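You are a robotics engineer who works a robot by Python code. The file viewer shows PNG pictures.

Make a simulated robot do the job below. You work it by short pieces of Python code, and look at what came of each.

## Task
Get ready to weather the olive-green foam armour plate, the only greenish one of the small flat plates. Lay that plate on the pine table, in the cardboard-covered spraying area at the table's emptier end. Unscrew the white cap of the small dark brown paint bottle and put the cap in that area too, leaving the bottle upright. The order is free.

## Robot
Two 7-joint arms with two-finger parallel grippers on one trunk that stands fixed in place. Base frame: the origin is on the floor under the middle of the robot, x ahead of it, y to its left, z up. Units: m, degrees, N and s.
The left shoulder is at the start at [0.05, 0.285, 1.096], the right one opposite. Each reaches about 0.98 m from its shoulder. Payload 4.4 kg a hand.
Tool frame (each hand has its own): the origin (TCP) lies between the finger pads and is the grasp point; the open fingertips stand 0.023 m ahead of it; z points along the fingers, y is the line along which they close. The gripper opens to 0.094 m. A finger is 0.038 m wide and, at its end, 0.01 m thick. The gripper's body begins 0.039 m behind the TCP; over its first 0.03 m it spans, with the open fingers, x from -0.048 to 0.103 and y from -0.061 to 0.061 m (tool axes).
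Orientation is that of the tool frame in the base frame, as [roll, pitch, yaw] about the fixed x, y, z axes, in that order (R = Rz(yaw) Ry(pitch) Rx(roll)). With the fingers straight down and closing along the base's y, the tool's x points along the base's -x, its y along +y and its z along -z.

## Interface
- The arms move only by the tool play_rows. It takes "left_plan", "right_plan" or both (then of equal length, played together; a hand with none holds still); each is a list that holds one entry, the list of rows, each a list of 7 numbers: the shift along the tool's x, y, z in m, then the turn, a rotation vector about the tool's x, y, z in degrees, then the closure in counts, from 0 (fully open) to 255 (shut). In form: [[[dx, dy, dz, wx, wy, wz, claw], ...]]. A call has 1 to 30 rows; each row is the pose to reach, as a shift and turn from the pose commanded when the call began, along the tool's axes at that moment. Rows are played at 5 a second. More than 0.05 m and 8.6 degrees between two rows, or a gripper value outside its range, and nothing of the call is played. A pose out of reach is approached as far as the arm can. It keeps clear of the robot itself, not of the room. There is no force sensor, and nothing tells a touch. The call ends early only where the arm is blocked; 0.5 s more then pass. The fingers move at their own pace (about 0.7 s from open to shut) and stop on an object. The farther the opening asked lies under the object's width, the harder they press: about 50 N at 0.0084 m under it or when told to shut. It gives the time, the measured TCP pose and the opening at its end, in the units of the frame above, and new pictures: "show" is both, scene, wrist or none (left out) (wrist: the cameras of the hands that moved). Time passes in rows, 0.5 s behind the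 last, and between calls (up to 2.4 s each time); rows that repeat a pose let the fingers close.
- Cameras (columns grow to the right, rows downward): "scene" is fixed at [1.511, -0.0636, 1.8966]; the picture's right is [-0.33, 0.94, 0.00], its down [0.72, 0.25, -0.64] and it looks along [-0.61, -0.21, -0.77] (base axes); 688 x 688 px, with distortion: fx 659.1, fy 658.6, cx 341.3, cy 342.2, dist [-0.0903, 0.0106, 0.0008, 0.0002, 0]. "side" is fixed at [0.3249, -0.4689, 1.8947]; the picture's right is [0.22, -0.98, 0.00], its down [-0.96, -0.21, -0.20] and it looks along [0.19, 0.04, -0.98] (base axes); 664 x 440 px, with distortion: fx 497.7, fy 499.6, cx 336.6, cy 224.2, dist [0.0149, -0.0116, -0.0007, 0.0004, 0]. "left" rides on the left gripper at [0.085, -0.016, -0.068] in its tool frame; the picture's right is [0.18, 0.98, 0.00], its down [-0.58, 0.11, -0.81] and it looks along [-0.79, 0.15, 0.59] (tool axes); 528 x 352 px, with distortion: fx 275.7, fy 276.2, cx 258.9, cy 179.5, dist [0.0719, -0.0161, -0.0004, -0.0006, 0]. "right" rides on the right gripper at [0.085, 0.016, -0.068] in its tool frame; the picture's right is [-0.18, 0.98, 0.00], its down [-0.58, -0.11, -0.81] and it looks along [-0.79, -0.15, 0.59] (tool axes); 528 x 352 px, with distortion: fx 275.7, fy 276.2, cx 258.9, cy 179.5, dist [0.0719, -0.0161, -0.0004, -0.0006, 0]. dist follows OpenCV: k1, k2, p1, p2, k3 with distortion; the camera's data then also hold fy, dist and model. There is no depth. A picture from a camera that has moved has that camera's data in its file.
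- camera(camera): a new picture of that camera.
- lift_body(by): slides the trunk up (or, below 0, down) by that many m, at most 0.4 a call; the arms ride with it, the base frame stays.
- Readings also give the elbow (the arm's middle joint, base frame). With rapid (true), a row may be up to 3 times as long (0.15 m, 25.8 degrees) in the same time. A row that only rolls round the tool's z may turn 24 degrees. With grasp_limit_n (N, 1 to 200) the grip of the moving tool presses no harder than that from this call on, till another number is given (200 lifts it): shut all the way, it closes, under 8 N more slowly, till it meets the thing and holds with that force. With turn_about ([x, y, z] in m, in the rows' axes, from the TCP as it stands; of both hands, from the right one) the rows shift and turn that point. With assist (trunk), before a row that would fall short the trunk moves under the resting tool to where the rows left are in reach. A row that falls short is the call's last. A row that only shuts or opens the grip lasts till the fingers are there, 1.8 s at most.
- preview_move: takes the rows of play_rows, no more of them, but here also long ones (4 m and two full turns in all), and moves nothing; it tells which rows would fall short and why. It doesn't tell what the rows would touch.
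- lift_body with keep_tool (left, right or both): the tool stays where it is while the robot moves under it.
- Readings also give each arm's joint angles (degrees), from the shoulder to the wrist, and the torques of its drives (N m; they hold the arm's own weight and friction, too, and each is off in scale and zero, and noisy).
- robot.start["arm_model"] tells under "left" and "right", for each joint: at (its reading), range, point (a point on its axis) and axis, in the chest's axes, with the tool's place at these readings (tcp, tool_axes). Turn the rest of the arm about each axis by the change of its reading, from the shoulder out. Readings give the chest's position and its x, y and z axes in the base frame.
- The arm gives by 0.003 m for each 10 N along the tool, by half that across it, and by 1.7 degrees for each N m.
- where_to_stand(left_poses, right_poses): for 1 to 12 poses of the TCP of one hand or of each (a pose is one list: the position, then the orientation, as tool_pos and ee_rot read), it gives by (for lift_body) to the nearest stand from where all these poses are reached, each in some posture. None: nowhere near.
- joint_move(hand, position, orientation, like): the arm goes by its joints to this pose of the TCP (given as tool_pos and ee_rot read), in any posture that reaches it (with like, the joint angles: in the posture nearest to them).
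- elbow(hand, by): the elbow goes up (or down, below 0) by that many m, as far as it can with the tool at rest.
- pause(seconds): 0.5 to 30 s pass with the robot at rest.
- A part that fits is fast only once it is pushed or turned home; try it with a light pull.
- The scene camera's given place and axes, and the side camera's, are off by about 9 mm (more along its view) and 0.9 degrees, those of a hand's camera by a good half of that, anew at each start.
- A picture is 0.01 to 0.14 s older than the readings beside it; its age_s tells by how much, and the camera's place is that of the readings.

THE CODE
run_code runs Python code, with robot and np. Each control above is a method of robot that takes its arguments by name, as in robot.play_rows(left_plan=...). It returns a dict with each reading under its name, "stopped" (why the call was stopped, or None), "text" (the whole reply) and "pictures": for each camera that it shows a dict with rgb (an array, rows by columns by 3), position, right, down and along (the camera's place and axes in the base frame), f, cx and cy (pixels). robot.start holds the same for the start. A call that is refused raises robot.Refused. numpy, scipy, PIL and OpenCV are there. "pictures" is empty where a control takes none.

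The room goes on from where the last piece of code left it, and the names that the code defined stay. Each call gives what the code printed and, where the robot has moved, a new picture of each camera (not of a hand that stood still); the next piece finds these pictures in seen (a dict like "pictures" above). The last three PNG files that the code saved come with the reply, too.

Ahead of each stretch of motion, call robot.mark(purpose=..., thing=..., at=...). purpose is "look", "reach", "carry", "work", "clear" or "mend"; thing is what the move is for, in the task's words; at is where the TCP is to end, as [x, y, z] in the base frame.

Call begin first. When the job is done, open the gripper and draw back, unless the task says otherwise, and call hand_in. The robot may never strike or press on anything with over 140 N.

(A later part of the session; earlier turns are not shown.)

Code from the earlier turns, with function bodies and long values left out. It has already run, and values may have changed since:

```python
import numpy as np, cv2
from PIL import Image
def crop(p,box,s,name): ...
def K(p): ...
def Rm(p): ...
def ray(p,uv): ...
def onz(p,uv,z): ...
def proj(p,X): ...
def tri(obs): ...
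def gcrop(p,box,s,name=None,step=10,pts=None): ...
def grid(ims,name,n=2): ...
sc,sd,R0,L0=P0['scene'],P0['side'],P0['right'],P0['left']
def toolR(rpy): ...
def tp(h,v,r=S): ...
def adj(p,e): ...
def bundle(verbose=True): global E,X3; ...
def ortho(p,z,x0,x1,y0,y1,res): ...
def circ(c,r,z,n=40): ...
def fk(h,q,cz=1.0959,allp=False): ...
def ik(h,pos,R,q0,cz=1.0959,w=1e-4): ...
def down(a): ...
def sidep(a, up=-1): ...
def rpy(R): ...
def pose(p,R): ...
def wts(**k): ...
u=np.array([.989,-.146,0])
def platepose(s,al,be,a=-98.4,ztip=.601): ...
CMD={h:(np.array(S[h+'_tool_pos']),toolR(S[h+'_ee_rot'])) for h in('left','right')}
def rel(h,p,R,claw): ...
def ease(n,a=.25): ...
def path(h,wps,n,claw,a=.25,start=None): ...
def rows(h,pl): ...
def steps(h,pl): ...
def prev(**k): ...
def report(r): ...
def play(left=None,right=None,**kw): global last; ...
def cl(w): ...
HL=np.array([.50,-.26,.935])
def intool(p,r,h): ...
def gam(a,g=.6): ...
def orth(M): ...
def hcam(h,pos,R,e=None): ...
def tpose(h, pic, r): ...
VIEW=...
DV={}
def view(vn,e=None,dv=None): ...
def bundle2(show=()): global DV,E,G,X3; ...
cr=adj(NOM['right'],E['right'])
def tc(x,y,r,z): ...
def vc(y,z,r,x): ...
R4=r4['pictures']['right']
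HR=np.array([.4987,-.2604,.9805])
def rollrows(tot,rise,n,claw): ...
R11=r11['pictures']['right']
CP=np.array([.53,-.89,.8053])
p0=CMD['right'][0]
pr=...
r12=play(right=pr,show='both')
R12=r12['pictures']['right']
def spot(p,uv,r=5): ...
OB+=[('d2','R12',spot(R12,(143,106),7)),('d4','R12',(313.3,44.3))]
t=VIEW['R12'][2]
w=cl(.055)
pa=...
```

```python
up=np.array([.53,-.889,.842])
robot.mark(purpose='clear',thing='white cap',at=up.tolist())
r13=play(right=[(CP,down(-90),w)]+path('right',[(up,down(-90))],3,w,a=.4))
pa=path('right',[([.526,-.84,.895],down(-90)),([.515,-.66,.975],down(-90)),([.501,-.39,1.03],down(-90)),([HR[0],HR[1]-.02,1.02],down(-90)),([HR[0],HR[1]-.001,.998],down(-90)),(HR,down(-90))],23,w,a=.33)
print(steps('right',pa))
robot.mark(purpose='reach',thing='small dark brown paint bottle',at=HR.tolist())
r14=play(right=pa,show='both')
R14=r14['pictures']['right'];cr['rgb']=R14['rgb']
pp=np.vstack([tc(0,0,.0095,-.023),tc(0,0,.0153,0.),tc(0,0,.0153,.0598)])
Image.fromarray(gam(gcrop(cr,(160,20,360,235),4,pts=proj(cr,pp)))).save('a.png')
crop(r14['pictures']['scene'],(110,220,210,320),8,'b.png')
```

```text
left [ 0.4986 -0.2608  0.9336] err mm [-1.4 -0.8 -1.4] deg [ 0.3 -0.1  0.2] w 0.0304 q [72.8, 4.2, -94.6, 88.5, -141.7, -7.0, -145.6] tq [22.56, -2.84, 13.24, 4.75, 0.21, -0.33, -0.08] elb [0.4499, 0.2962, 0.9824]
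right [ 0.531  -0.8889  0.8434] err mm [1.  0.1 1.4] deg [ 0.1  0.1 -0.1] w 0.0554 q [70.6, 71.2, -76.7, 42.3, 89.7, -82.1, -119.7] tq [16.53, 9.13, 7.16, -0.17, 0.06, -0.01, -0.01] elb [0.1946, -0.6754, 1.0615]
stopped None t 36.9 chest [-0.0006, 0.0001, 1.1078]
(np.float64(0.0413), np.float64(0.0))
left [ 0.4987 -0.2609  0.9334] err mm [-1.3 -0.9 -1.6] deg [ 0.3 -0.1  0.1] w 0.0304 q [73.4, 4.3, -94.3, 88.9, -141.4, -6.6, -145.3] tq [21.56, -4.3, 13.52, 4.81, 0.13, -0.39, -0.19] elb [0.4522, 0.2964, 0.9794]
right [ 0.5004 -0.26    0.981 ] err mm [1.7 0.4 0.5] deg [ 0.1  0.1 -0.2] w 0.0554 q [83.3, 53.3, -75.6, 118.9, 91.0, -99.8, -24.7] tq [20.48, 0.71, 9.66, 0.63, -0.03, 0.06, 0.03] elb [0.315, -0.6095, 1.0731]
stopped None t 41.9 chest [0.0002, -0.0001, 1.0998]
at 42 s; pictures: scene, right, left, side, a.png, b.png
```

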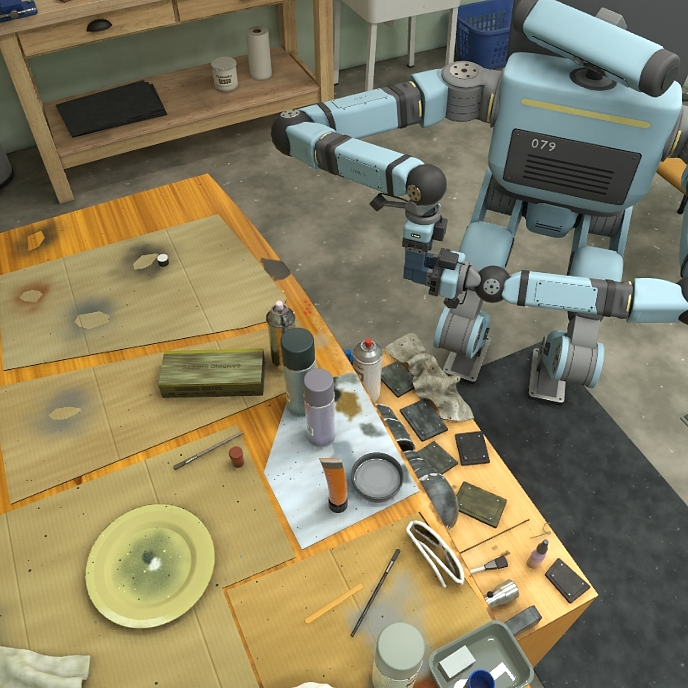

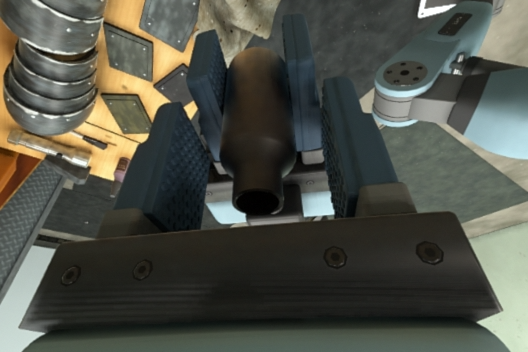

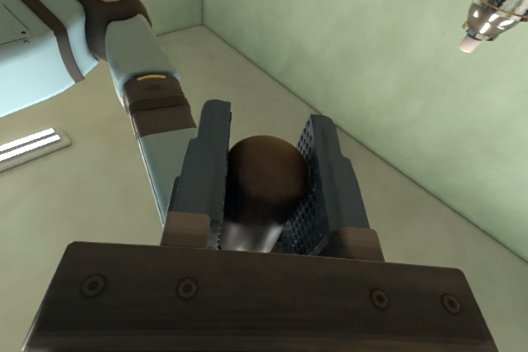

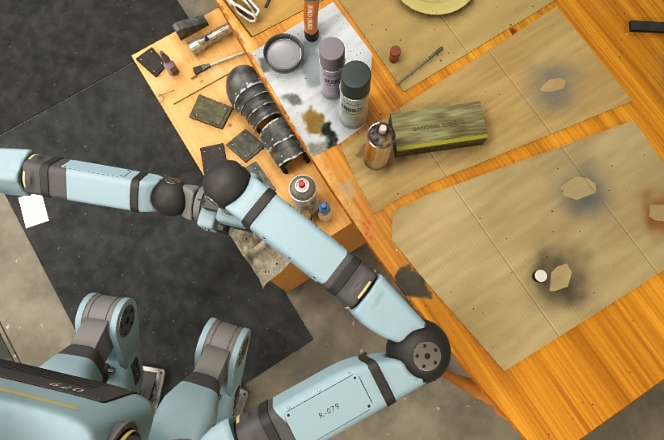

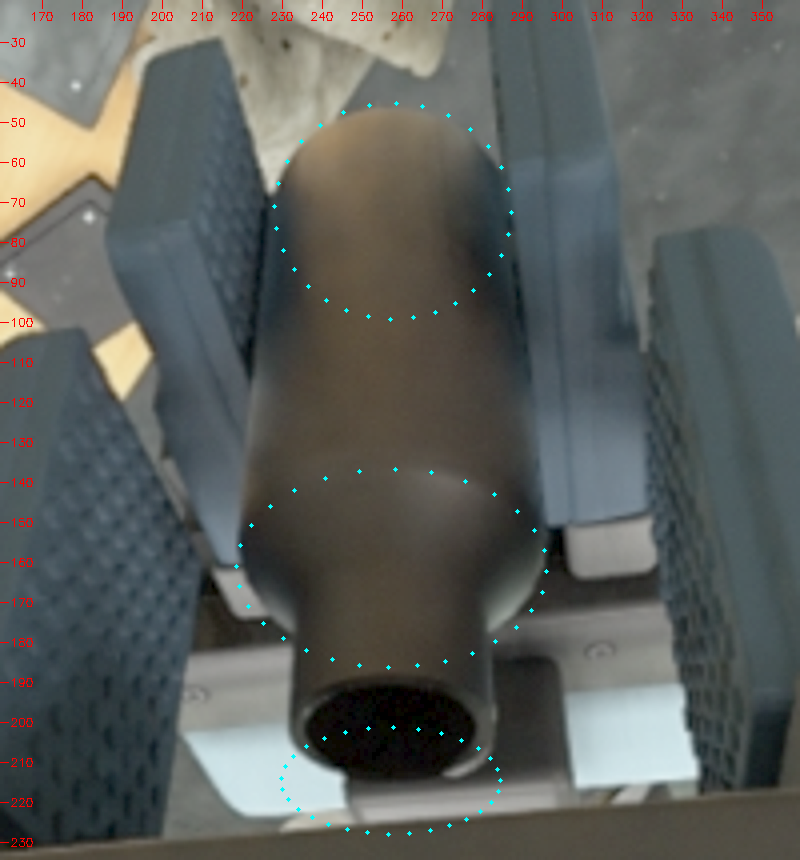

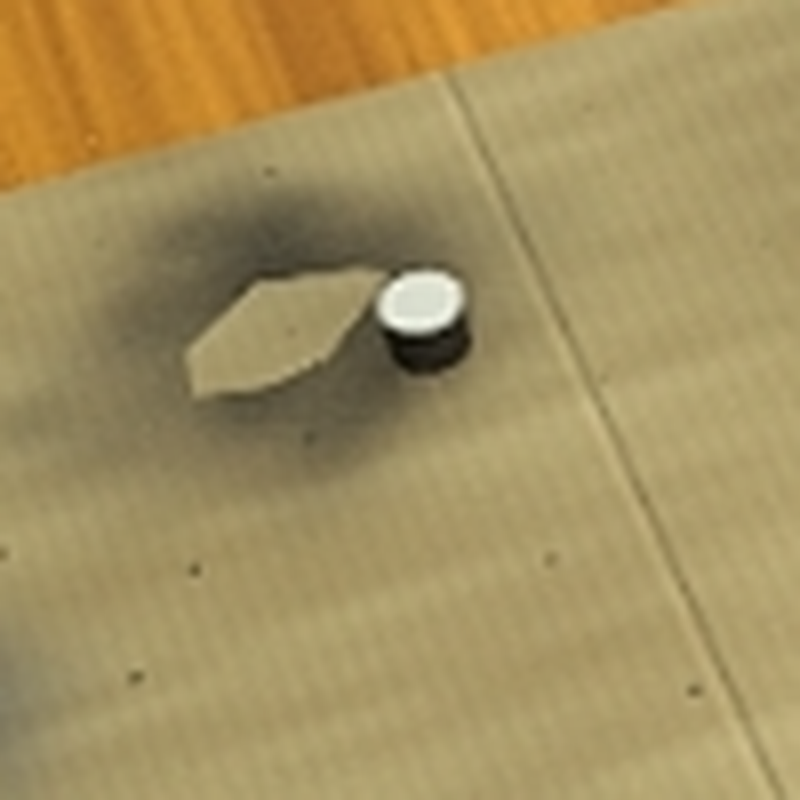

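```python
robot.mark(purpose='reach',thing='small dark brown paint bottle',at=HR.tolist())
r15=play(right=[(HR,down(-90),255)]*2,show='wrist')
R15=r15['pictures']['right']
grid([gam(gcrop(R4,(200,30,320,230),5)),gam(gcrop(R15,(200,30,320,230),5))],'a.png')
LP=np.array([.46,.10,1.05]);PB=np.array([.5296,-.5384,.8352])
q=np.array(r15['left_joint angles'])
for p,R,c in path('left',[([.5,-.2,.94],sidep(-90)),(LP,sidep(-90))],10,0):
    q,e,er=ik('left',p,R,q,cz=1.1)
print(q.round(0),e,fk('left',q,1.1,True)[2][3].round(3))
```

```text
left [ 0.4987 -0.2609  0.9334] err mm [-1.3 -0.9 -1.6] deg [ 0.3 -0.1  0.3] w 0.0304 q [73.4, 4.2, -94.3, 88.9, -141.4, -6.6, -145.3] tq [21.24, -2.59, 13.29, 6.15, 0.25, -0.47, -0.18] elb [0.4522, 0.2964, 0.9794]
right [ 0.5007 -0.2605  0.9809] err mm [ 2.  -0.1  0.4] deg [ 0.1  0.1 -0.1] w 0.0306 q [83.3, 53.3, -75.5, 118.8, 91.0, -99.8, -24.8] tq [20.52, 1.76, 9.75, 0.59, 0.0, 0.05, 0.02] elb [0.3134, -0.61, 1.0769]
stopped None t 43.0 chest [0.0001, 0.0, 1.0998]
[ 103.   55. -113.  125. -148.  -25. -126.] 1.222255763211586e-07 [0.304 0.617 1.151]
at 43 s; pictures: scene, right, side, a.png
```

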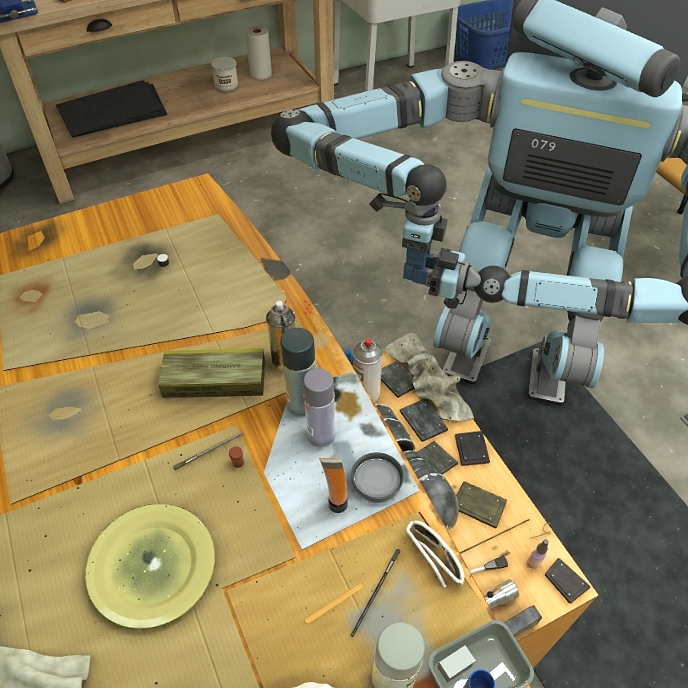

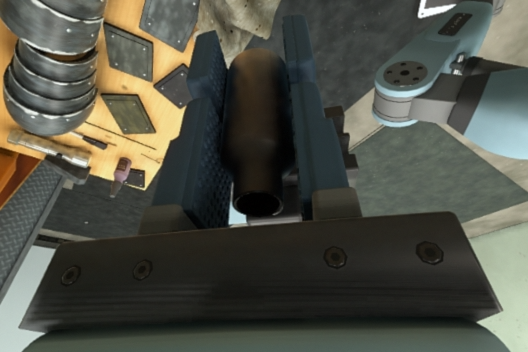

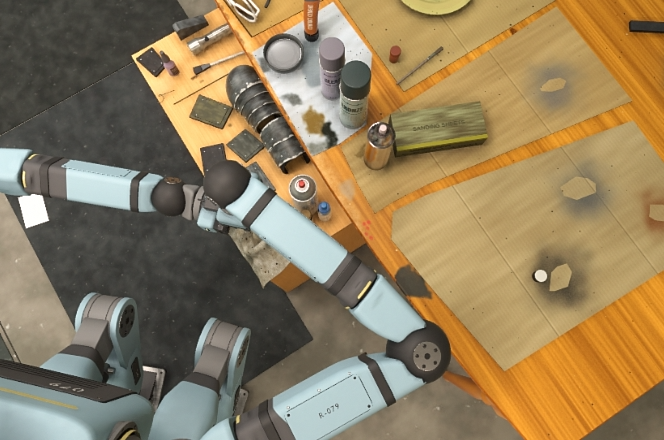

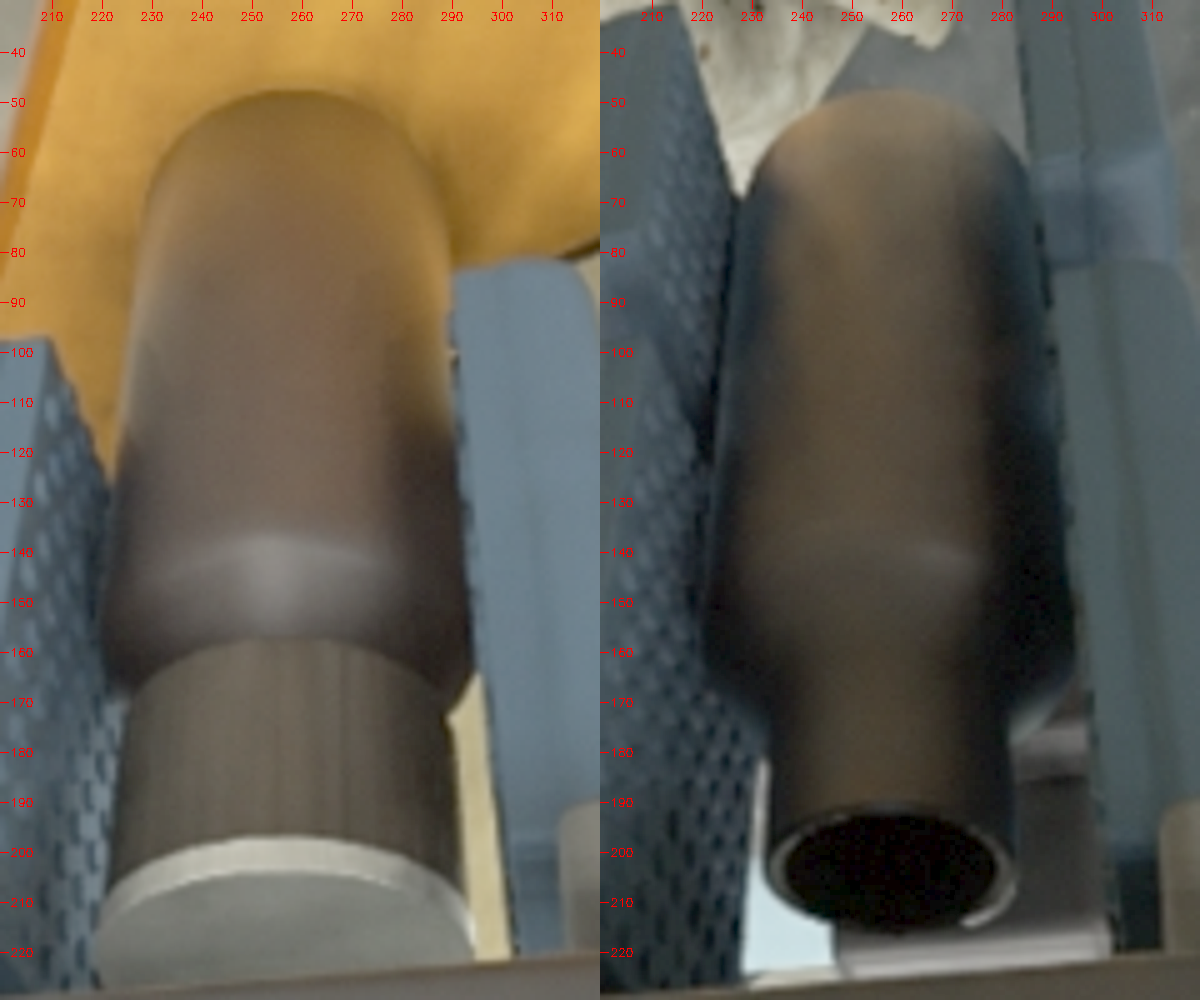

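```python
LP=np.array([.50,.08,1.06]);PB=np.array([.5296,-.5384,.8347])
n=22
pr=path('right',[([HR[0],-.33,HR[2]],down(-90)),([.512,-.46,.95],down(-90)),([PB[0]-.001,PB[1]+.004,.875],down(-90)),([PB[0],PB[1],.852],down(-90)),(PB,down(-90))],n,255,a=.42)
pl=path('left',[([.5,-.19,.937],sidep(-90)),(LP,sidep(-90))],n,0,a=.35)
prev(left=pl,right=pr);print([p.round(4).tolist() for p,R,c in pr[-6:]])
robot.mark(purpose='clear',thing='small dark brown paint bottle',at=HL.tolist())
r16=play(left=[(*CMD['left'],0)])
assert r16['right_width']>.029 and r16['left_width']>.08
robot.mark(purpose='carry',thing='small dark brown paint bottle',at=PB.tolist())
r17=play(left=pl,right=pr,show='both')
R17=r17['pictures']['right']
grid([gam(gcrop(R15,(200,30,320,230),5)),gam(gcrop(R17,(200,30,320,230),5))],'a.png')
grid([gcrop(sc,(265,250,325,315),8),gcrop(r17['pictures']['scene'],(265,250,325,315),8)],'b.png')
```

```text
{'left': (np.float64(0.0231), np.float64(0.0)), 'right': (np.float64(0.0242), np.float64(0.0))} every row is in reach
[[0.5282, -0.5329, 0.8794], [0.5292, -0.5369, 0.8649], [0.5296, -0.5384, 0.8518], [0.5296, -0.5384, 0.8424], [0.5296, -0.5384, 0.8366], [0.5296, -0.5384, 0.8347]]
left [ 0.4987 -0.261   0.9334] err mm [-1.3 -1.  -1.6] deg [ 0.3 -0.1  0.1] w 0.0941 q [73.5, 4.2, -94.4, 88.9, -141.4, -6.6, -145.3] tq [20.6, -3.29, 13.32, 4.46, 0.2, -0.32, -0.14] elb [0.4522, 0.2964, 0.9794]
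right [ 0.5007 -0.2605  0.9806] err mm [ 2.  -0.1  0.1] deg [ 0.1  0.1 -0.1] w 0.0306 q [83.3, 53.3, -75.6, 118.8, 91.0, -99.8, -24.8] tq [21.18, 1.15, 9.91, 0.33, 0.05, 0.01, 0.03] elb [0.3134, -0.61, 1.0769]
stopped None t 43.8 chest [0.0001, 0.0, 1.0998]
left [0.4989 0.0795 1.0581] err mm [-1.1 -0.5 -1.9] deg [ 0.3 -0.1  0.2] w 0.0941 q [102.5, 49.3, -112.3, 118.6, -147.1, -26.5, -124.9] tq [18.0, -1.71, 12.24, 1.25, 0.6, 0.06, -0.18] elb [0.3371, 0.5928, 1.1596]
right [ 0.5309 -0.5399  0.8355] err mm [ 1.3 -1.5  0.8] deg [ 0.1  0.2 -0.1] w 0.0306 q [65.0, 75.7, -75.7, 100.6, 82.4, -81.5, -65.2] tq [15.63, 7.54, 9.55, 1.26, 0.05, 0.18, 0.04] elb [0.1623, -0.687, 1.06]
stopped None t 48.6 chest [-0.0002, -0.0011, 1.1076]
at 49 s; pictures: scene, right, left, side, a.png, b.png
```

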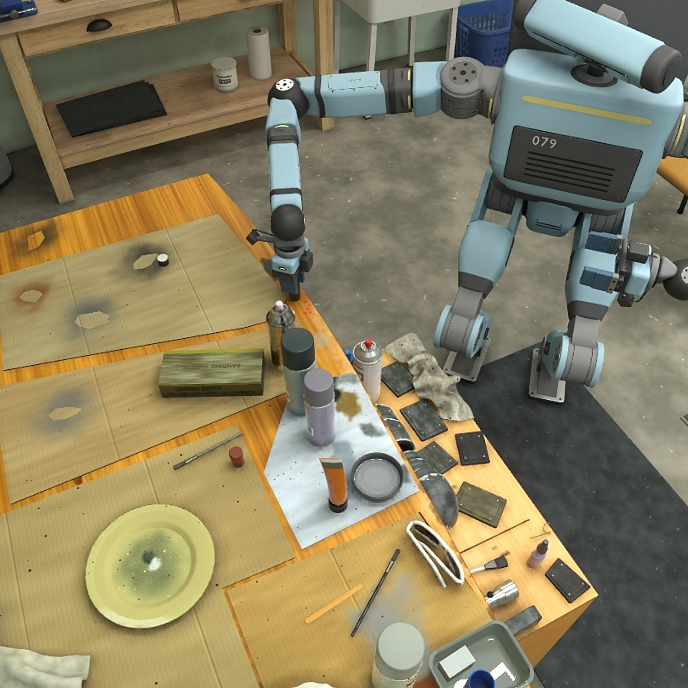

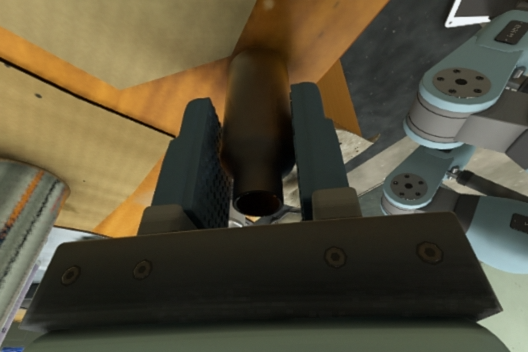

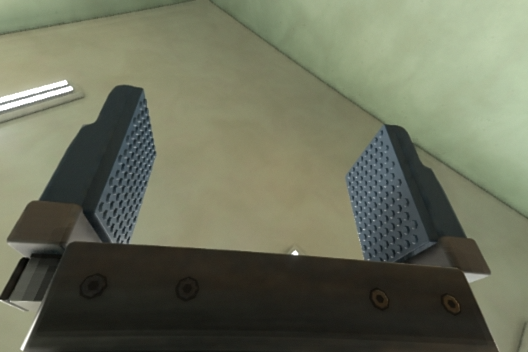

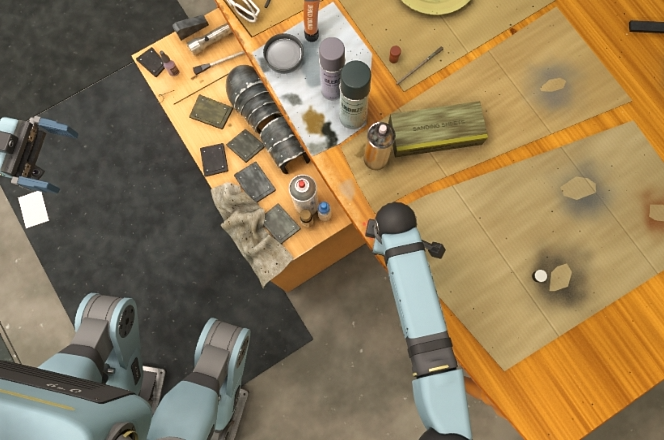

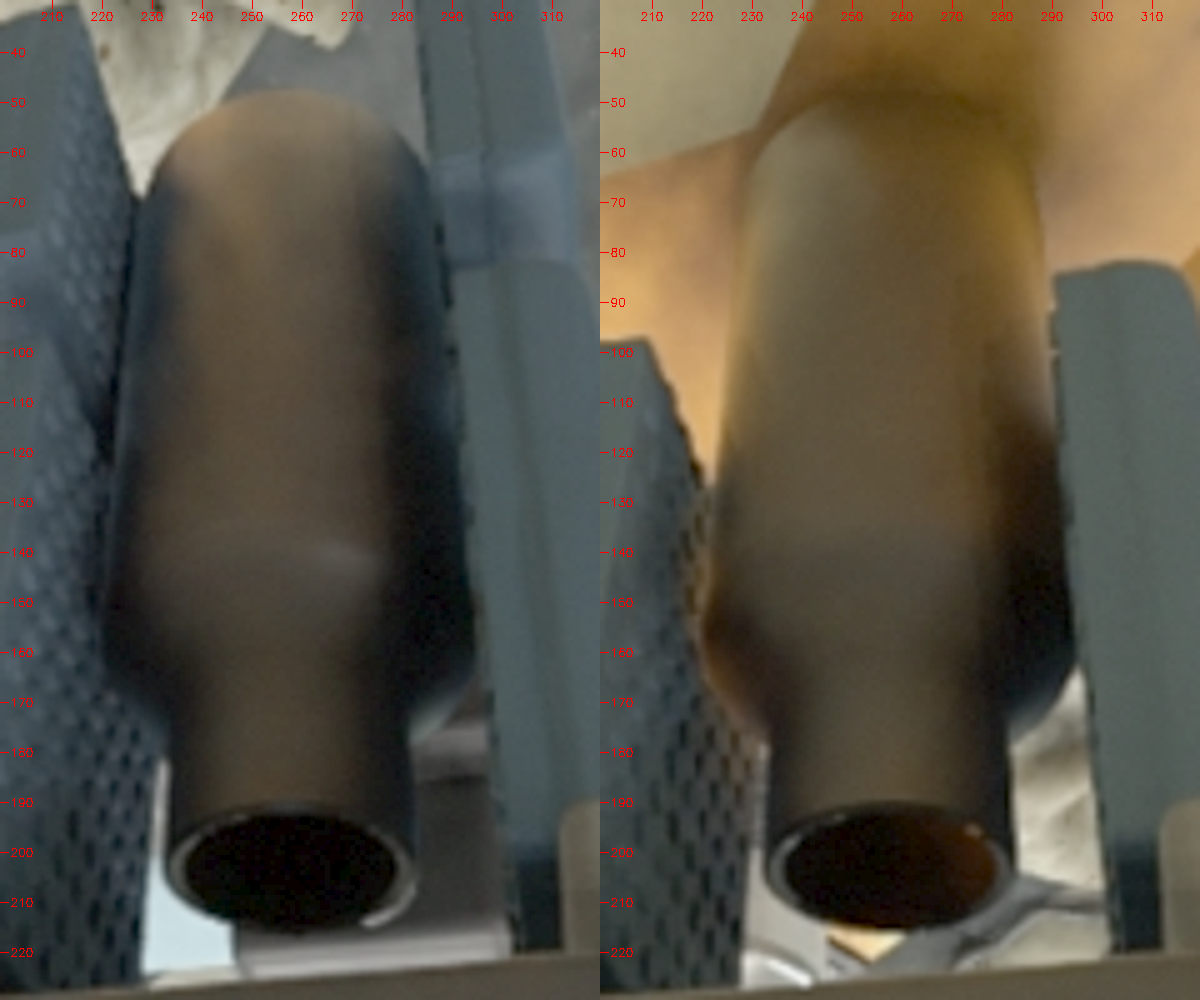

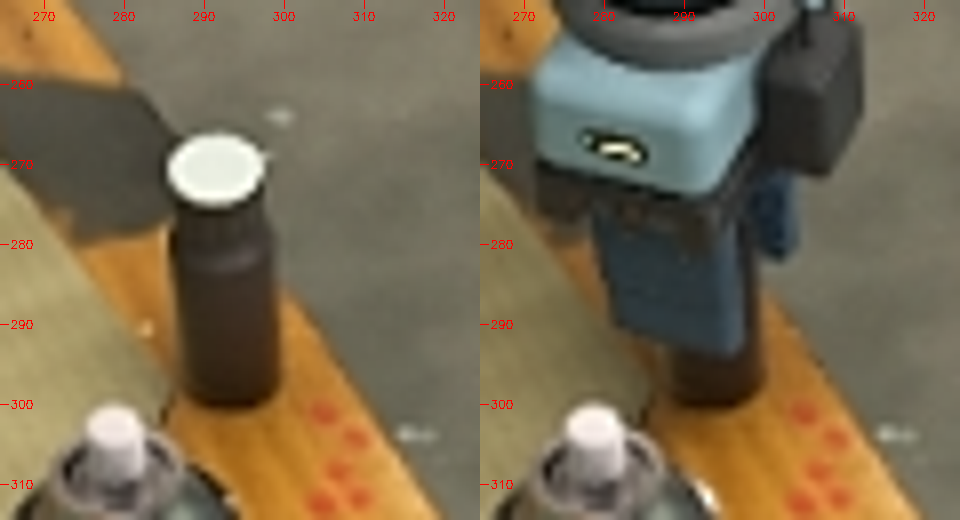

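```python
print([l for l in r17['text'].split('\n') if 'trunk' in l or 'allow' in l])
DZ=.184
for s,al,be in [(0,0,0),(-.01,0,0),(-.02,0,0),(-.01,3,0),(-.01,5,1),(-.01,8,0)]:
    p,R=platepose(s,al,be,a=81.6,ztip=.602)
    rw=[rel('right',[.53,-.5,.98],down(-110),0),rel('right',[.65,-.25,1.0],down(170),0),rel('right',p+[0,0,DZ+.06],R,0),rel('right',p+[0,0,DZ],R,0)]
    # keep the roll going clockwise
    print(s,al,be,np.round(rw[-1],3),robot.preview_move(right_plan=[rw])['text'])
# armour piece and others near the plate
grid([gcrop(sd,(220,55,300,150),7),gcrop(sc,(405,440,475,540),7),gcrop(L0,(175,0,270,120),6),gcrop(R14,(0,20,170,170),4)],'a.png')
```

```text
["left joints allow a turn about the tool's z of: [60.0, -320.0]", "right joints allow a turn about the tool's z of: [230.0, -100.0]", 'trunk travel left (down, up): [-0.18, 0.384]']
0 0 0 [-5.310e-01 -2.850e-01  2.600e-02 -0.000e+00 -0.000e+00 -1.716e+02
  0.000e+00] right hand would fall short: row 3, 4 (row 3: joint 7 at its end (1 is at the shoulder); short by 0.058 m and 48.0 degrees; the last pose is in reach with the trunk moved by -0.05 m; with assist the robot looks for a place from which the rows are in reach)
-0.01 0 0 [-5.220e-01 -2.840e-01  2.600e-02 -0.000e+00 -0.000e+00 -1.716e+02
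  0.000e+00] right hand would fall short: row 3, 4 (row 3: joint 7 at its end (1 is at the shoulder); short by 0.056 m and 48.0 degrees; another posture of the arm reaches the last pose; with assist the robot looks for a place from which the rows are in reach)
-0.02 0 0 [-5.120e-01 -2.820e-01  2.600e-02 -0.000e+00 -0.000e+00 -1.716e+02
  0.000e+00] right hand would fall short: row 3, 4 (row 3: joint 7 at its end (1 is at the shoulder); short by 0.055 m and 48.0 degrees; another posture of the arm reaches the last pose; with assist the robot looks for a place from which the rows are in reach)
-0.01 3 0 [-5.20000e-01 -2.84000e-01  2.60000e-02  4.49100e+00  3.30000e-01
 -1.71544e+02  0.00000e+00] right hand would fall short: row 3, 4 (row 3: joint 7 at its end (1 is at the shoulder); short by 0.055 m and 47.0 degrees; another posture of the arm reaches the last pose; with assist the robot looks for a place from which the rows are in reach)
-0.01 5 1 [-5.20000e-01 -2.83000e-01  2.60000e-02  7.37500e+00  2.04500e+00
 -1.71481e+02  0.00000e+00] right hand would fall short: row 3, 4 (row 3: joint 7 at its end (1 is at the shoulder); short by 0.054 m and 46.0 degrees; another posture of the arm reaches the last pose; with assist the robot looks for a place from which the rows are in reach)
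-0.01 8 0 [-5.1800e-01 -2.8300e-01  2.6000e-02  1.1968e+01  8.7800e-01 -1.7120e+02
  0.0000e+00] right hand would fall short: row 3, 4 (row 3: joint 7 at its end (1 is at the shoulder); short by 0.054 m and 46.0 degrees; another posture of the arm reaches the last pose; with assist the robot looks for a place from which the rows are in reach)
at 49 s; pictures: scene, side, a.png
```

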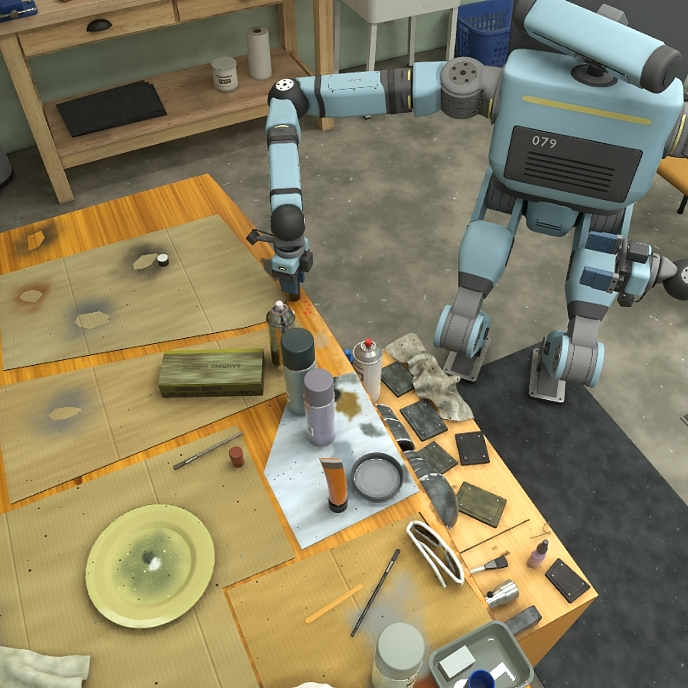

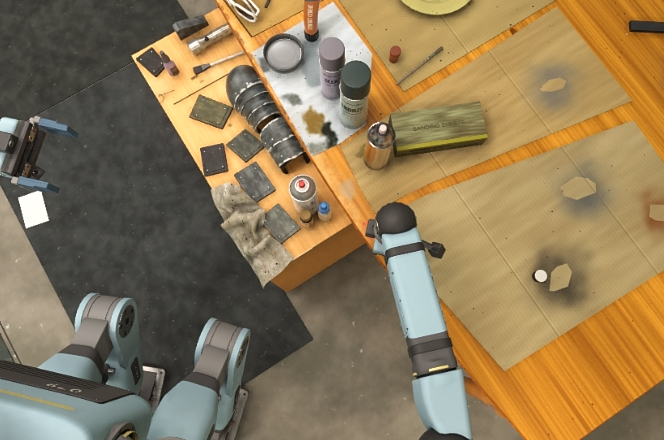

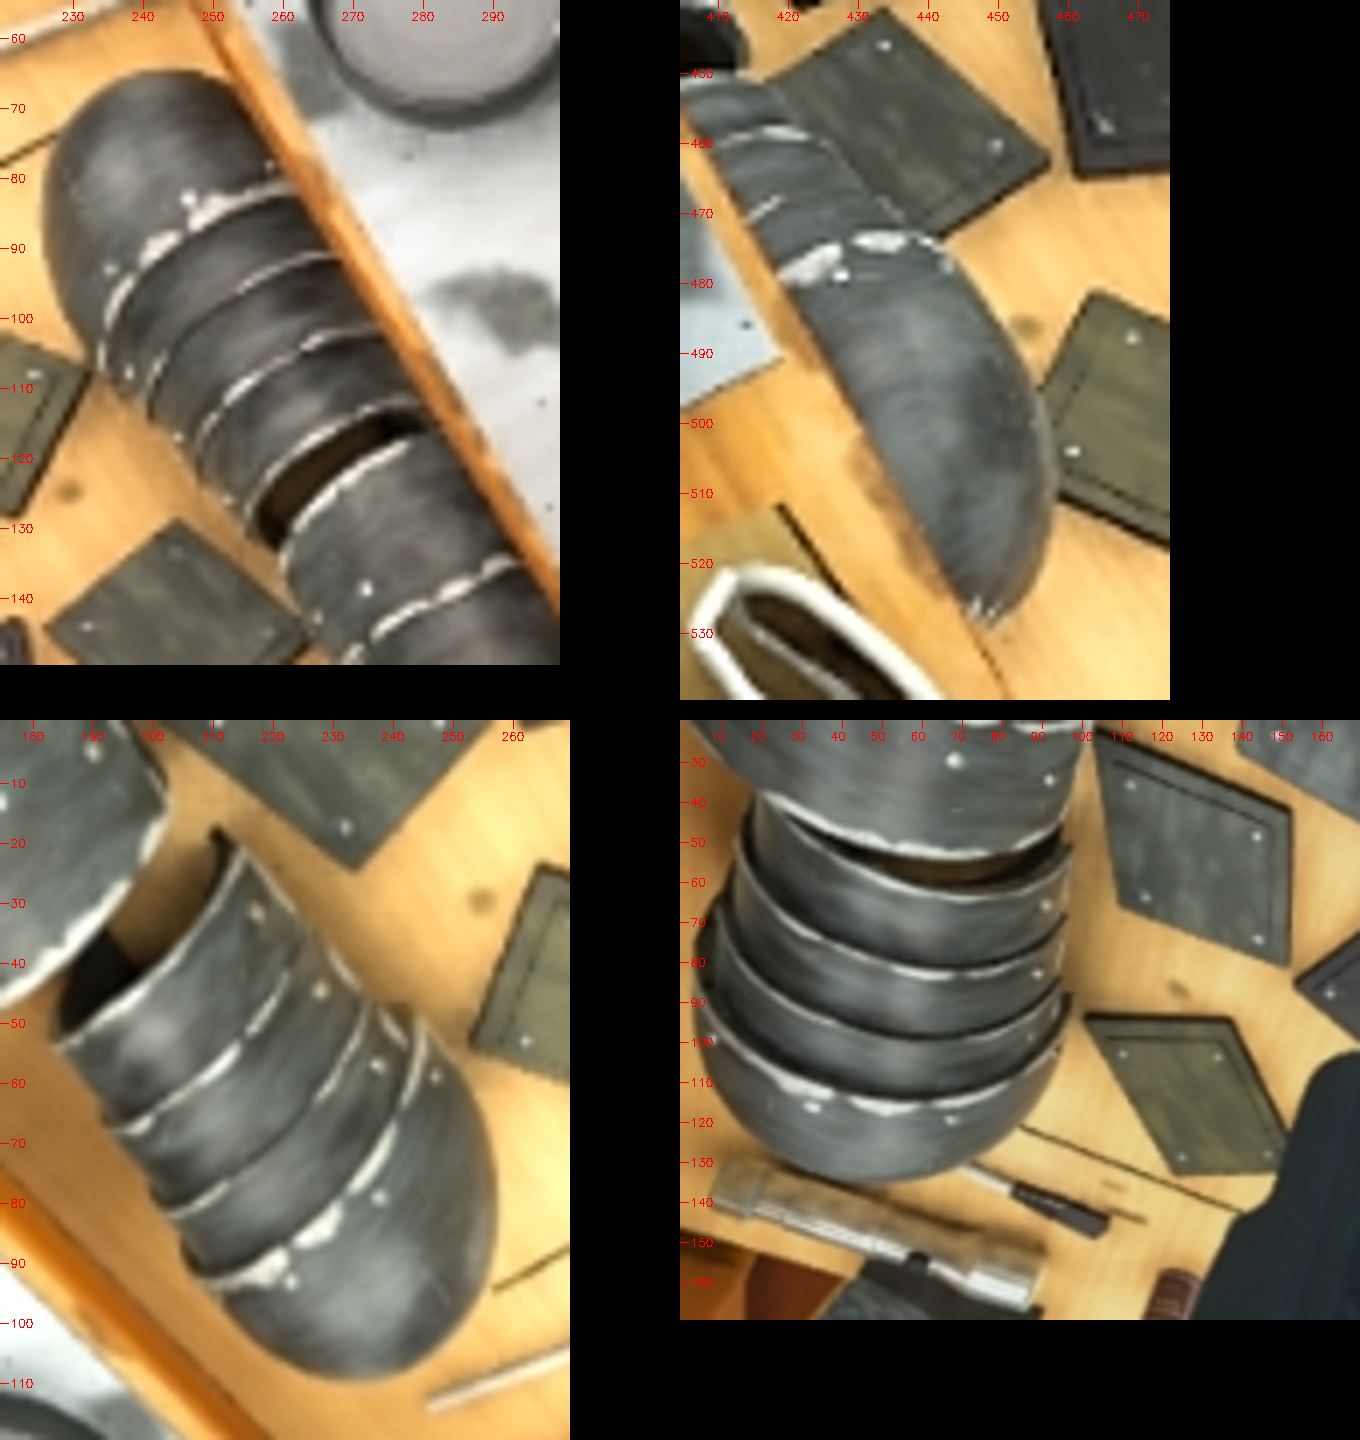

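```python
def rows(h,pl):
    out=[];pv=np.zeros(3)
    for x in pl:
        r=rel(h,*x);w_=np.array(r[3:6]);n_=np.linalg.norm(w_)
        if n_>1:
            alt=w_*(n_-360)/n_
            if np.linalg.norm(alt-pv)<np.linalg.norm(w_-pv): w_=alt
        pv=w_;out.append(r[:3]+[float(a) for a in w_]+[r[6]])
    return [out]
VIEW['R14']=('right',R14,tpose('right',R14,r14))
OB+=[('a1','side',(246.5,82.8)),('a1','scene',(427.6,478.9)),('a1','L0',(222.9,93.2)),('a1','R14',(32.8,116.2)),
('a2','side',(235.2,93)),('a2','scene',(442.8,477)),('a2','L0',(237.7,79)),('a2','R14',(67.3,119.3)),
('B','R14',(110.2,103)),('C','R14',(133.8,103.8)),('A','R14',(124.9,128.6)),('D','R14',(146.5,128)),('knot','R14',(123.9,86.6))]
bundle2(('a1','a2','A','B','C','D','knot'))
print('armour outline at the table',np.round([onz(view('L0'),uv,.602)[:2] for uv in [(242,47),(250,57),(255,68),(257,80)]],3).tolist())
DZ=.18
for s,al,be in [(0,0,0),(-.005,0,0),(-.01,0,0),(-.02,0,0),(-.01,3,0),(0,5,0),(-.01,5,1)]:
    p,R=platepose(s,al,be,a=81.6,ztip=.603)
    pl_=[([.53,-.5,.98],down(-110),0),([.65,-.25,1.0],down(170),0),(p+[0,0,DZ+.06],R,0),(p+[0,0,DZ],R,0)]
    print(s,al,be,robot.preview_move(right_plan=rows('right',pl_))['text'])
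```

```text
scene [-2.4  3.1  4.6] [-0.18  0.36 -0.01]
side [ 3.5  1.9 -1.7] [-0.02 -0.12 -0.07]
left [-1.4 -4.7  0.2] [ 0.2   0.05 -0.2 ]
right [0.2 1.6 0.2] [ 0.37 -0.15  0.12]
G [0.0181 0.0006 0.0225] {'R0': [-0.0, 0.6, -0.2], 'L0': [0.0, -0.0, 0.1], 'R1': [-0.3, -0.0, 0.1], 'R3': [0.3, -0.1, 0.1], 'R12': [0.1, -0.2, -0.0], 'R14': [-0.1, 0.2, 0.2]}
A [0.8432 0.0216 0.609 ] [1.3 1.2 1.7] [('side', 0.0), ('scene', 0.2), ('L0', 0.2), ('R0', 0.3), ('R14', 0.1)]
B [ 0.832  -0.0445  0.609 ] [1.2 1.1 1.7] [('side', 0.1), ('scene', 0.0), ('L0', 0.2), ('R0', 0.0), ('R14', 0.1)]
C [ 0.7881 -0.036   0.609 ] [1.2 1.1 1.7] [('side', 0.3), ('scene', 0.2), ('L0', 0.2), ('R0', 0.1), ('R14', 0.3)]
D [0.7973 0.0276 0.609 ] [1.2 1.2 1.7] [('side', 0.3), ('scene', 0.1), ('L0', 0.1), ('R0', 0.2), ('R14', 0.0)]
a1 [ 0.863  -0.1209  0.7271] [1.2 0.9 1.4] [('side', 0.1), ('scene', 0.1), ('L0', 0.2), ('R14', 0.1)]
a2 [ 0.8383 -0.0941  0.7084] [1.2 1.  1.5] [('side', 0.1), ('scene', 0.1), ('L0', 0.1), ('R14', 0.0)]
knot [ 0.7907 -0.0684  0.6003] [1.2 1.  1.8] [('side', 0.3), ('L0', 0.1), ('R0', 0.1), ('scene', 0.1), ('R14', 0.2)]
pad [ 0.1 -0.3 -0.4 -0.5 -0.5  0.4 -0.   0.8 -0.  -0.5 -0.3 -0.2  0.2 -0.2
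  0.6  1.3  0.1  0.2 -0.4 -0.6 -0.2 -0.1  0.6 -0.2]
known [ 0.4 -0.1 -0.4 -0.1  0.3 -0.3 -0.1 -0.1 -0.9 -1.1]
armour outline at the table [[0.831, -0.09], [0.85, -0.069], [0.875, -0.053], [0.905, -0.043]]
0 0 0 right hand would fall short: row 4 (row 4: the arm is stretched; short by 0.02 m and 0.0 degrees; the last pose is in reach with the trunk moved by -0.05 m; with assist the robot looks for a place from which the rows are in reach)
-0.005 0 0 right hand would fall short: row 4 (row 4: the arm is stretched; short by 0.01 m and 0.0 degrees; the last pose is in reach with the trunk moved by -0.05 m; with assist the robot looks for a place from which the rows are in reach)
-0.01 0 0 every row is in reach
-0.02 0 0 every row is in reach
-0.01 3 0 every row is in reach
0 5 0 every row is in reach
-0.01 5 1 every row is in reach
at 49 s; pictures: scene, side
```

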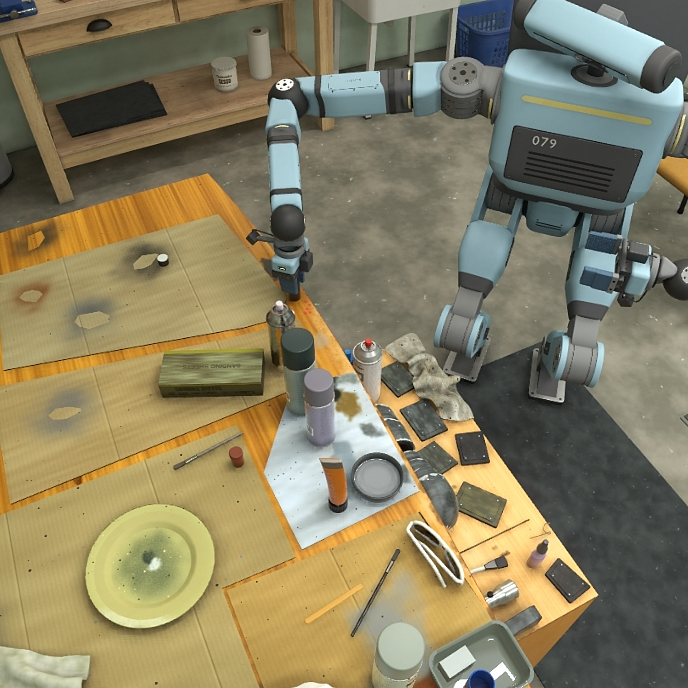

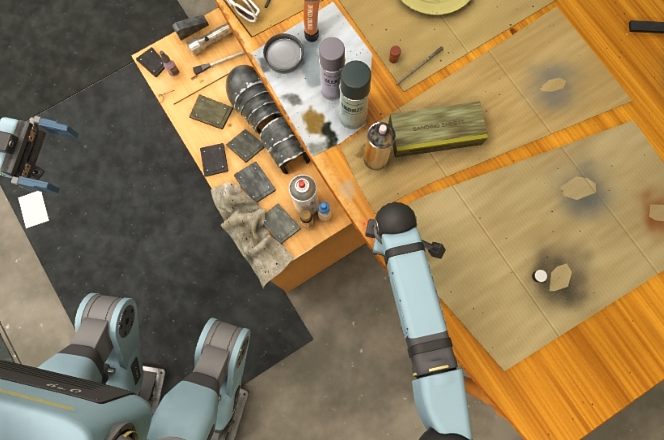

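```python
from matplotlib.path import Path as MP
```

```text
Traceback (most recent call last):
  File "code38", line 2, in <module>
    from matplotlib.path import Path as MP
ModuleNotFoundError: No module named 'matplotlib'
at 49 s; pictures: none, as the robot has not moved
```

```python
from scipy.spatial import cKDTree
SIL={'side':[(258,134),(250,124),(244,117),(237,111),(233.5,106),(229,100),(226.5,93),(225.5,85),(227,76),(231,69),(237,65.5),(245,64),(262,62),(300,110),(290,150)],
'scene':[(405,450),(416,450),(420,455),(426,459),(432,468),(437,473),(443,475),(449,483),(454,492),(457.5,501),(458.5,510),(457,519),(453,526),(448,529),(380,560),(370,450)],
'L0':[(211,17),(216,21),(226,34),(236,47),(243,47),(246,53),(251,59),(255,68),(257.5,80),(256.5,92),(252,102),(244,108),(235,110),(222,107),(211,96),(184,54),(184,45)],
'R14':[(97.5,30),(97.5,88),(97.5,98),(93,110),(85,121),(72,130),(55,134.5),(40,134),(25,128),(12,115),(3,98),(3,82),(15,30)]}
g=np.stack(np.meshgrid(np.arange(.74,.98,.003),np.arange(-.22,0,.002),np.arange(.6,.76,.004),indexing='ij'),-1).reshape(-1,3)
for vn,poly in SIL.items():
    m=np.zeros((2800,2800),np.uint8);cv2.fillPoly(m,[(np.array(poly)*4).astype(np.int32)],1)
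    uv=np.clip((proj(view(vn),g)*4).round().astype(int),0,2799);g=g[m[uv[:,1],uv[:,0]]>0]
HULL=cKDTree(g);print(len(g),g.min(0),g.max(0))
def box(x0,x1,y0,y1,z0,z1,st=.004):
    return np.stack(np.meshgrid(*[np.linspace(a,b,max(2,int((b-a)/st)+1)) for a,b in((x0,x1),(y0,y1),(z0,z1))],indexing='ij'),-1).reshape(-1,3)
def parts(w):
    return {'finger':np.vstack([box(-.019,.019,w/2,w/2+.014,-.055,.023),box(-.019,.019,-w/2-.014,-w/2,-.055,.023)]),'body':box(-.028,.028,-.05,.05,-.11,-.039),'box':box(-.048,-.02,-.022,.022,-.09,-.039),'wrist':box(-.042,.042,-.042,.042,-.2,-.1)}
for s,o in [(0,-.007),(-.004,-.007),(-.01,-.007),(.005,-.007),(0,0)]:
    p,R=platepose(s,0,0,a=81.6,ztip=.6015);p=p+u*o+[0,-.0008,0]
    pl_=[([.53,-.5,.98],down(-110),0),([.65,-.25,1.0],down(170),0),(p+[0,0,DZ+.06],R,0),(p+[0,0,DZ],R,0)]
    print(s,o,p.round(4),{k:round(float(HULL.query(b@R.T+p)[0].min()),4) for k,b in parts(.094).items()},robot.preview_move(right_plan=rows('right',pl_))['text'][:70])
```

```text
78545 [ 0.767 -0.206  0.6  ] [ 0.968 -0.046  0.76 ]
0 -0.007 [ 0.8081 -0.0068  0.6245] {'finger': 0.015, 'body': 0.0139, 'box': 0.0161, 'wrist': 0.0268} every row is in reach
-0.004 -0.007 [ 0.8075 -0.0107  0.6245] {'finger': 0.0117, 'body': 0.0109, 'box': 0.0138, 'wrist': 0.0241} every row is in reach
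-0.01 -0.007 [ 0.8066 -0.0167  0.6245] {'finger': 0.006, 'body': 0.0059, 'box': 0.0114, 'wrist': 0.0199} every row is in reach
0.005 -0.007 [ 0.8088 -0.0018  0.6245] {'finger': 0.0193, 'body': 0.0179, 'box': 0.0199, 'wrist': 0.0303} every row is in reach
0 0 [ 0.815  -0.0078  0.6245] {'finger': 0.0126, 'body': 0.0102, 'box': 0.0114, 'wrist': 0.0232} right hand would fall short: row 4 (row 4: the arm is stretched; short
at 49 s; pictures: scene, side
```

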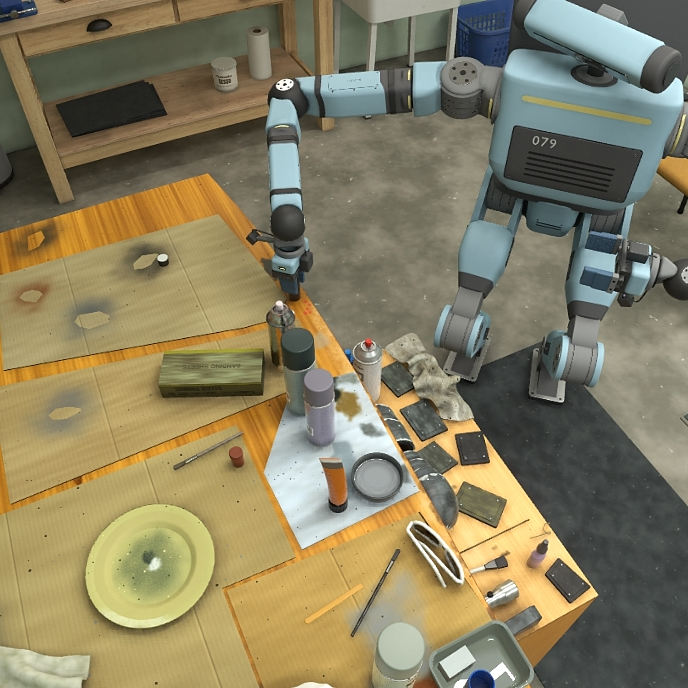

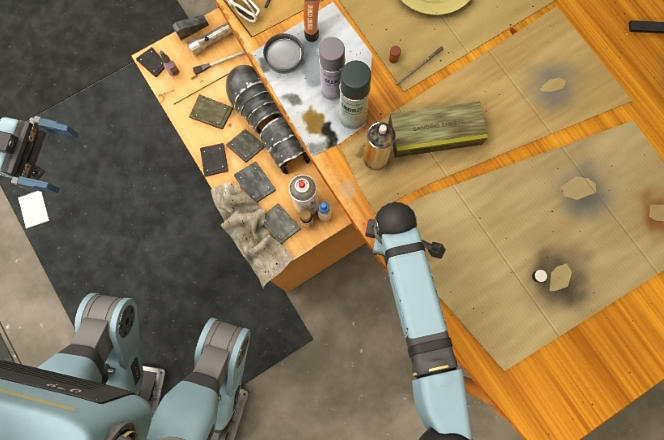

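```python
up=np.array([PB[0],PB[1],.905]);w=cl(.06)
PH=np.array([.797,.002,.86])
robot.mark(purpose='clear',thing='small dark brown paint bottle',at=up.tolist())
r18=play(right=[(PB,down(-90),w)]+path('right',[(up,down(-90))],5,w,a=.4),show='both')
pr=path('right',[([.54,-.47,.945],down(-125)),([.60,-.28,.95],down(170)),([.72,-.09,.915],down(115)),(PH,down(81.6))],29,(w,0,.4,.9),a=.2)
prev(right=pr)
crop(r18['pictures']['right'],(150,0,380,200),4,'a.png')
```

```text
left [0.4997 0.0793 1.0592] err mm [-0.3 -0.7 -0.8] deg [ 0.4 -0.1 -0. ] w 0.0941 q [102.5, 49.2, -112.2, 118.6, -147.1, -26.5, -124.8] tq [17.36, -0.94, 12.35, 0.4, 0.37, -0.14, -0.34] elb [0.3371, 0.5928, 1.1596]
right [ 0.5288 -0.5404  0.9047] err mm [-0.8 -2.  -0.3] deg [ 0.1  0.2 -0.1] w 0.0598 q [69.3, 76.9, -71.5, 102.4, 85.3, -89.4, -65.2] tq [16.41, 7.27, 10.23, 1.16, 0.08, -0.03, 0.0] elb [0.1621, -0.691, 1.0711]
stopped None t 50.6 chest [-0.0, -0.0013, 1.1076]
{'right': (np.float64(0.0336), np.float64(7.6))} every row is in reach
at 51 s; pictures: scene, right, left, side, a.png
```

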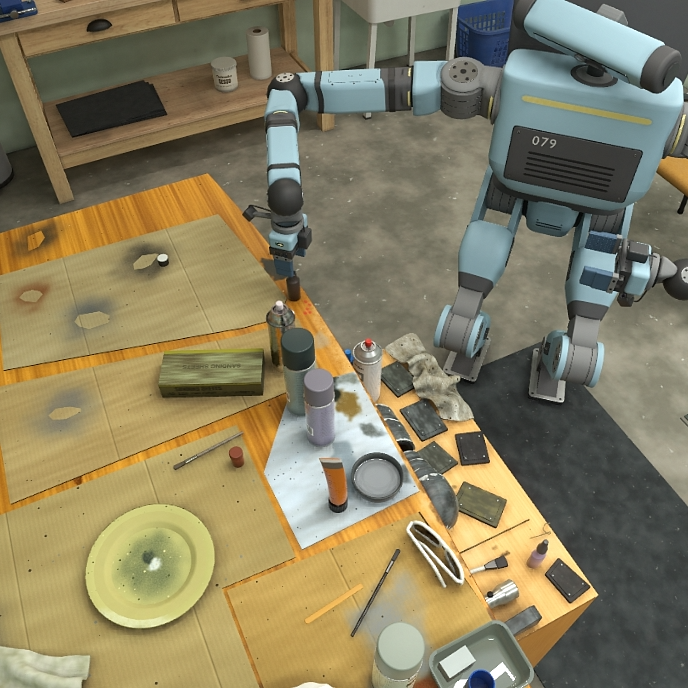

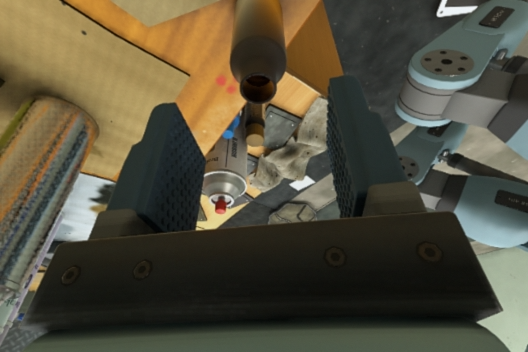

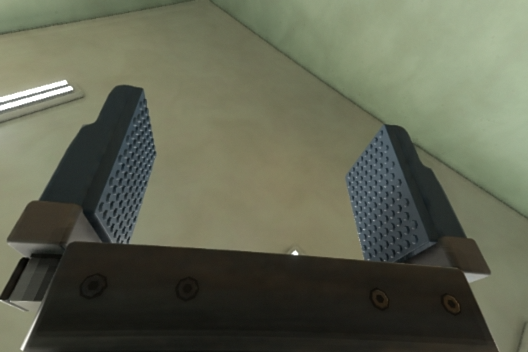

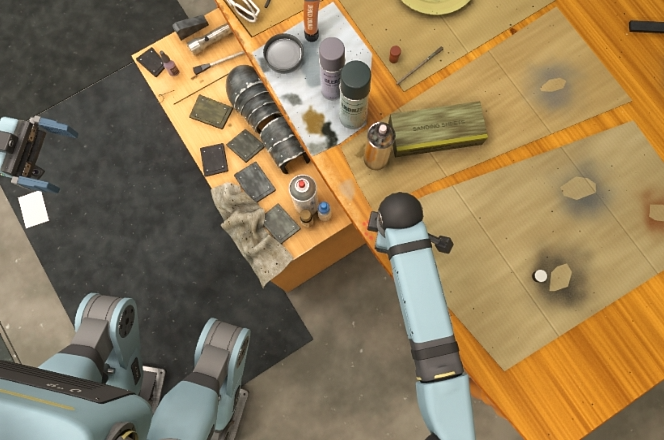

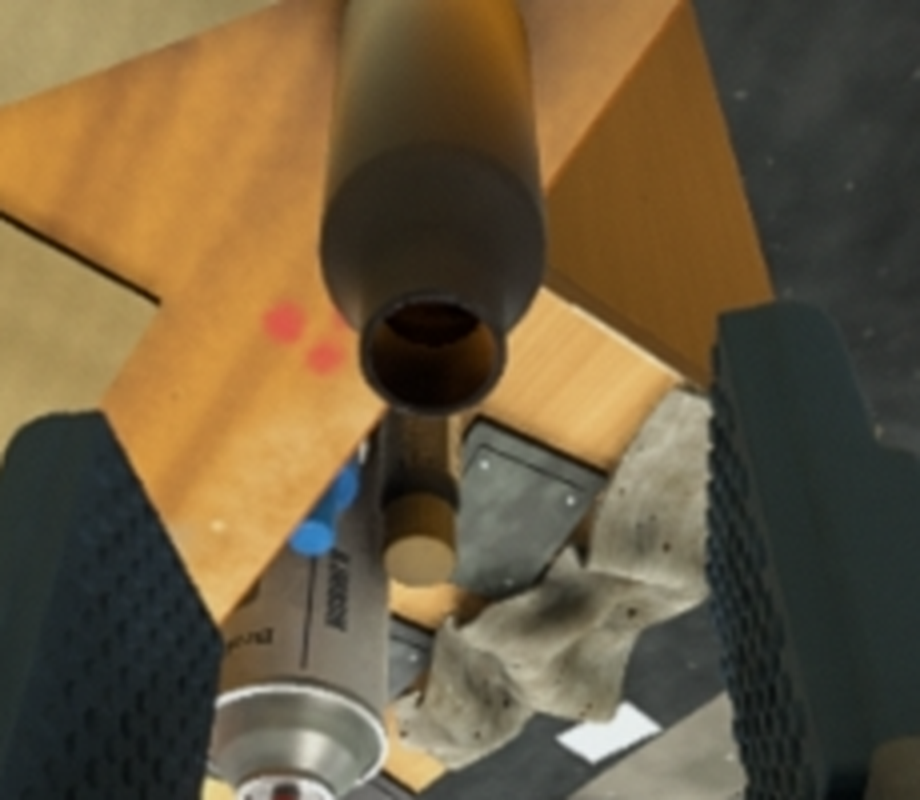

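```python
robot.mark(purpose='reach',thing='olive-green foam armour plate',at=PH.tolist())
r19=play(right=pr,show='both')
print([l for l in r19['text'].split('\n') if 'trunk' in l or 'allow' in l])
R19=r19['pictures']['right'];VIEW['R19']=('right',R19,tpose('right',R19,r19))
c=view('R19');uv=proj(c,[X3[k] for k in('A','B','C','D','knot')]);print(uv.round(1))
gcrop(c,(180,0,340,120),7,'a.png',pts=uv)
```

```text
left [0.4998 0.0796 1.0591] err mm [-0.2 -0.4 -0.9] deg [ 0.2 -0.  -0.1] w 0.0941 q [102.6, 49.2, -112.2, 118.6, -147.1, -26.5, -124.7] tq [18.08, -2.37, 12.51, 1.24, 0.42, -0.15, -0.24] elb [0.3371, 0.5928, 1.1596]
right [0.7969 0.0024 0.8612] err mm [-0.1  0.4  1.2] deg [-0.3 -0.1  0.1] w 0.0939 q [79.3, -7.9, -72.8, 28.0, 68.4, -89.3, 132.9] tq [32.81, -1.37, 4.62, 4.38, -0.04, -0.06, -0.01] elb [0.4564, -0.2054, 1.0361]
stopped None t 56.9 chest [0.0005, -0.0002, 1.1069]
["right joints allow a turn about the tool's z of: [40.0, -300.0]", 'trunk travel left (down, up): [-0.187, 0.376]']
[[ 304.9 -113.1]
 [ 306.   -13. ]
 [ 261.6   -5.5]
 [ 247.7  -96.1]
 [ 272.7   21.8]]
at 57 s; pictures: scene, right, side, a.png
```

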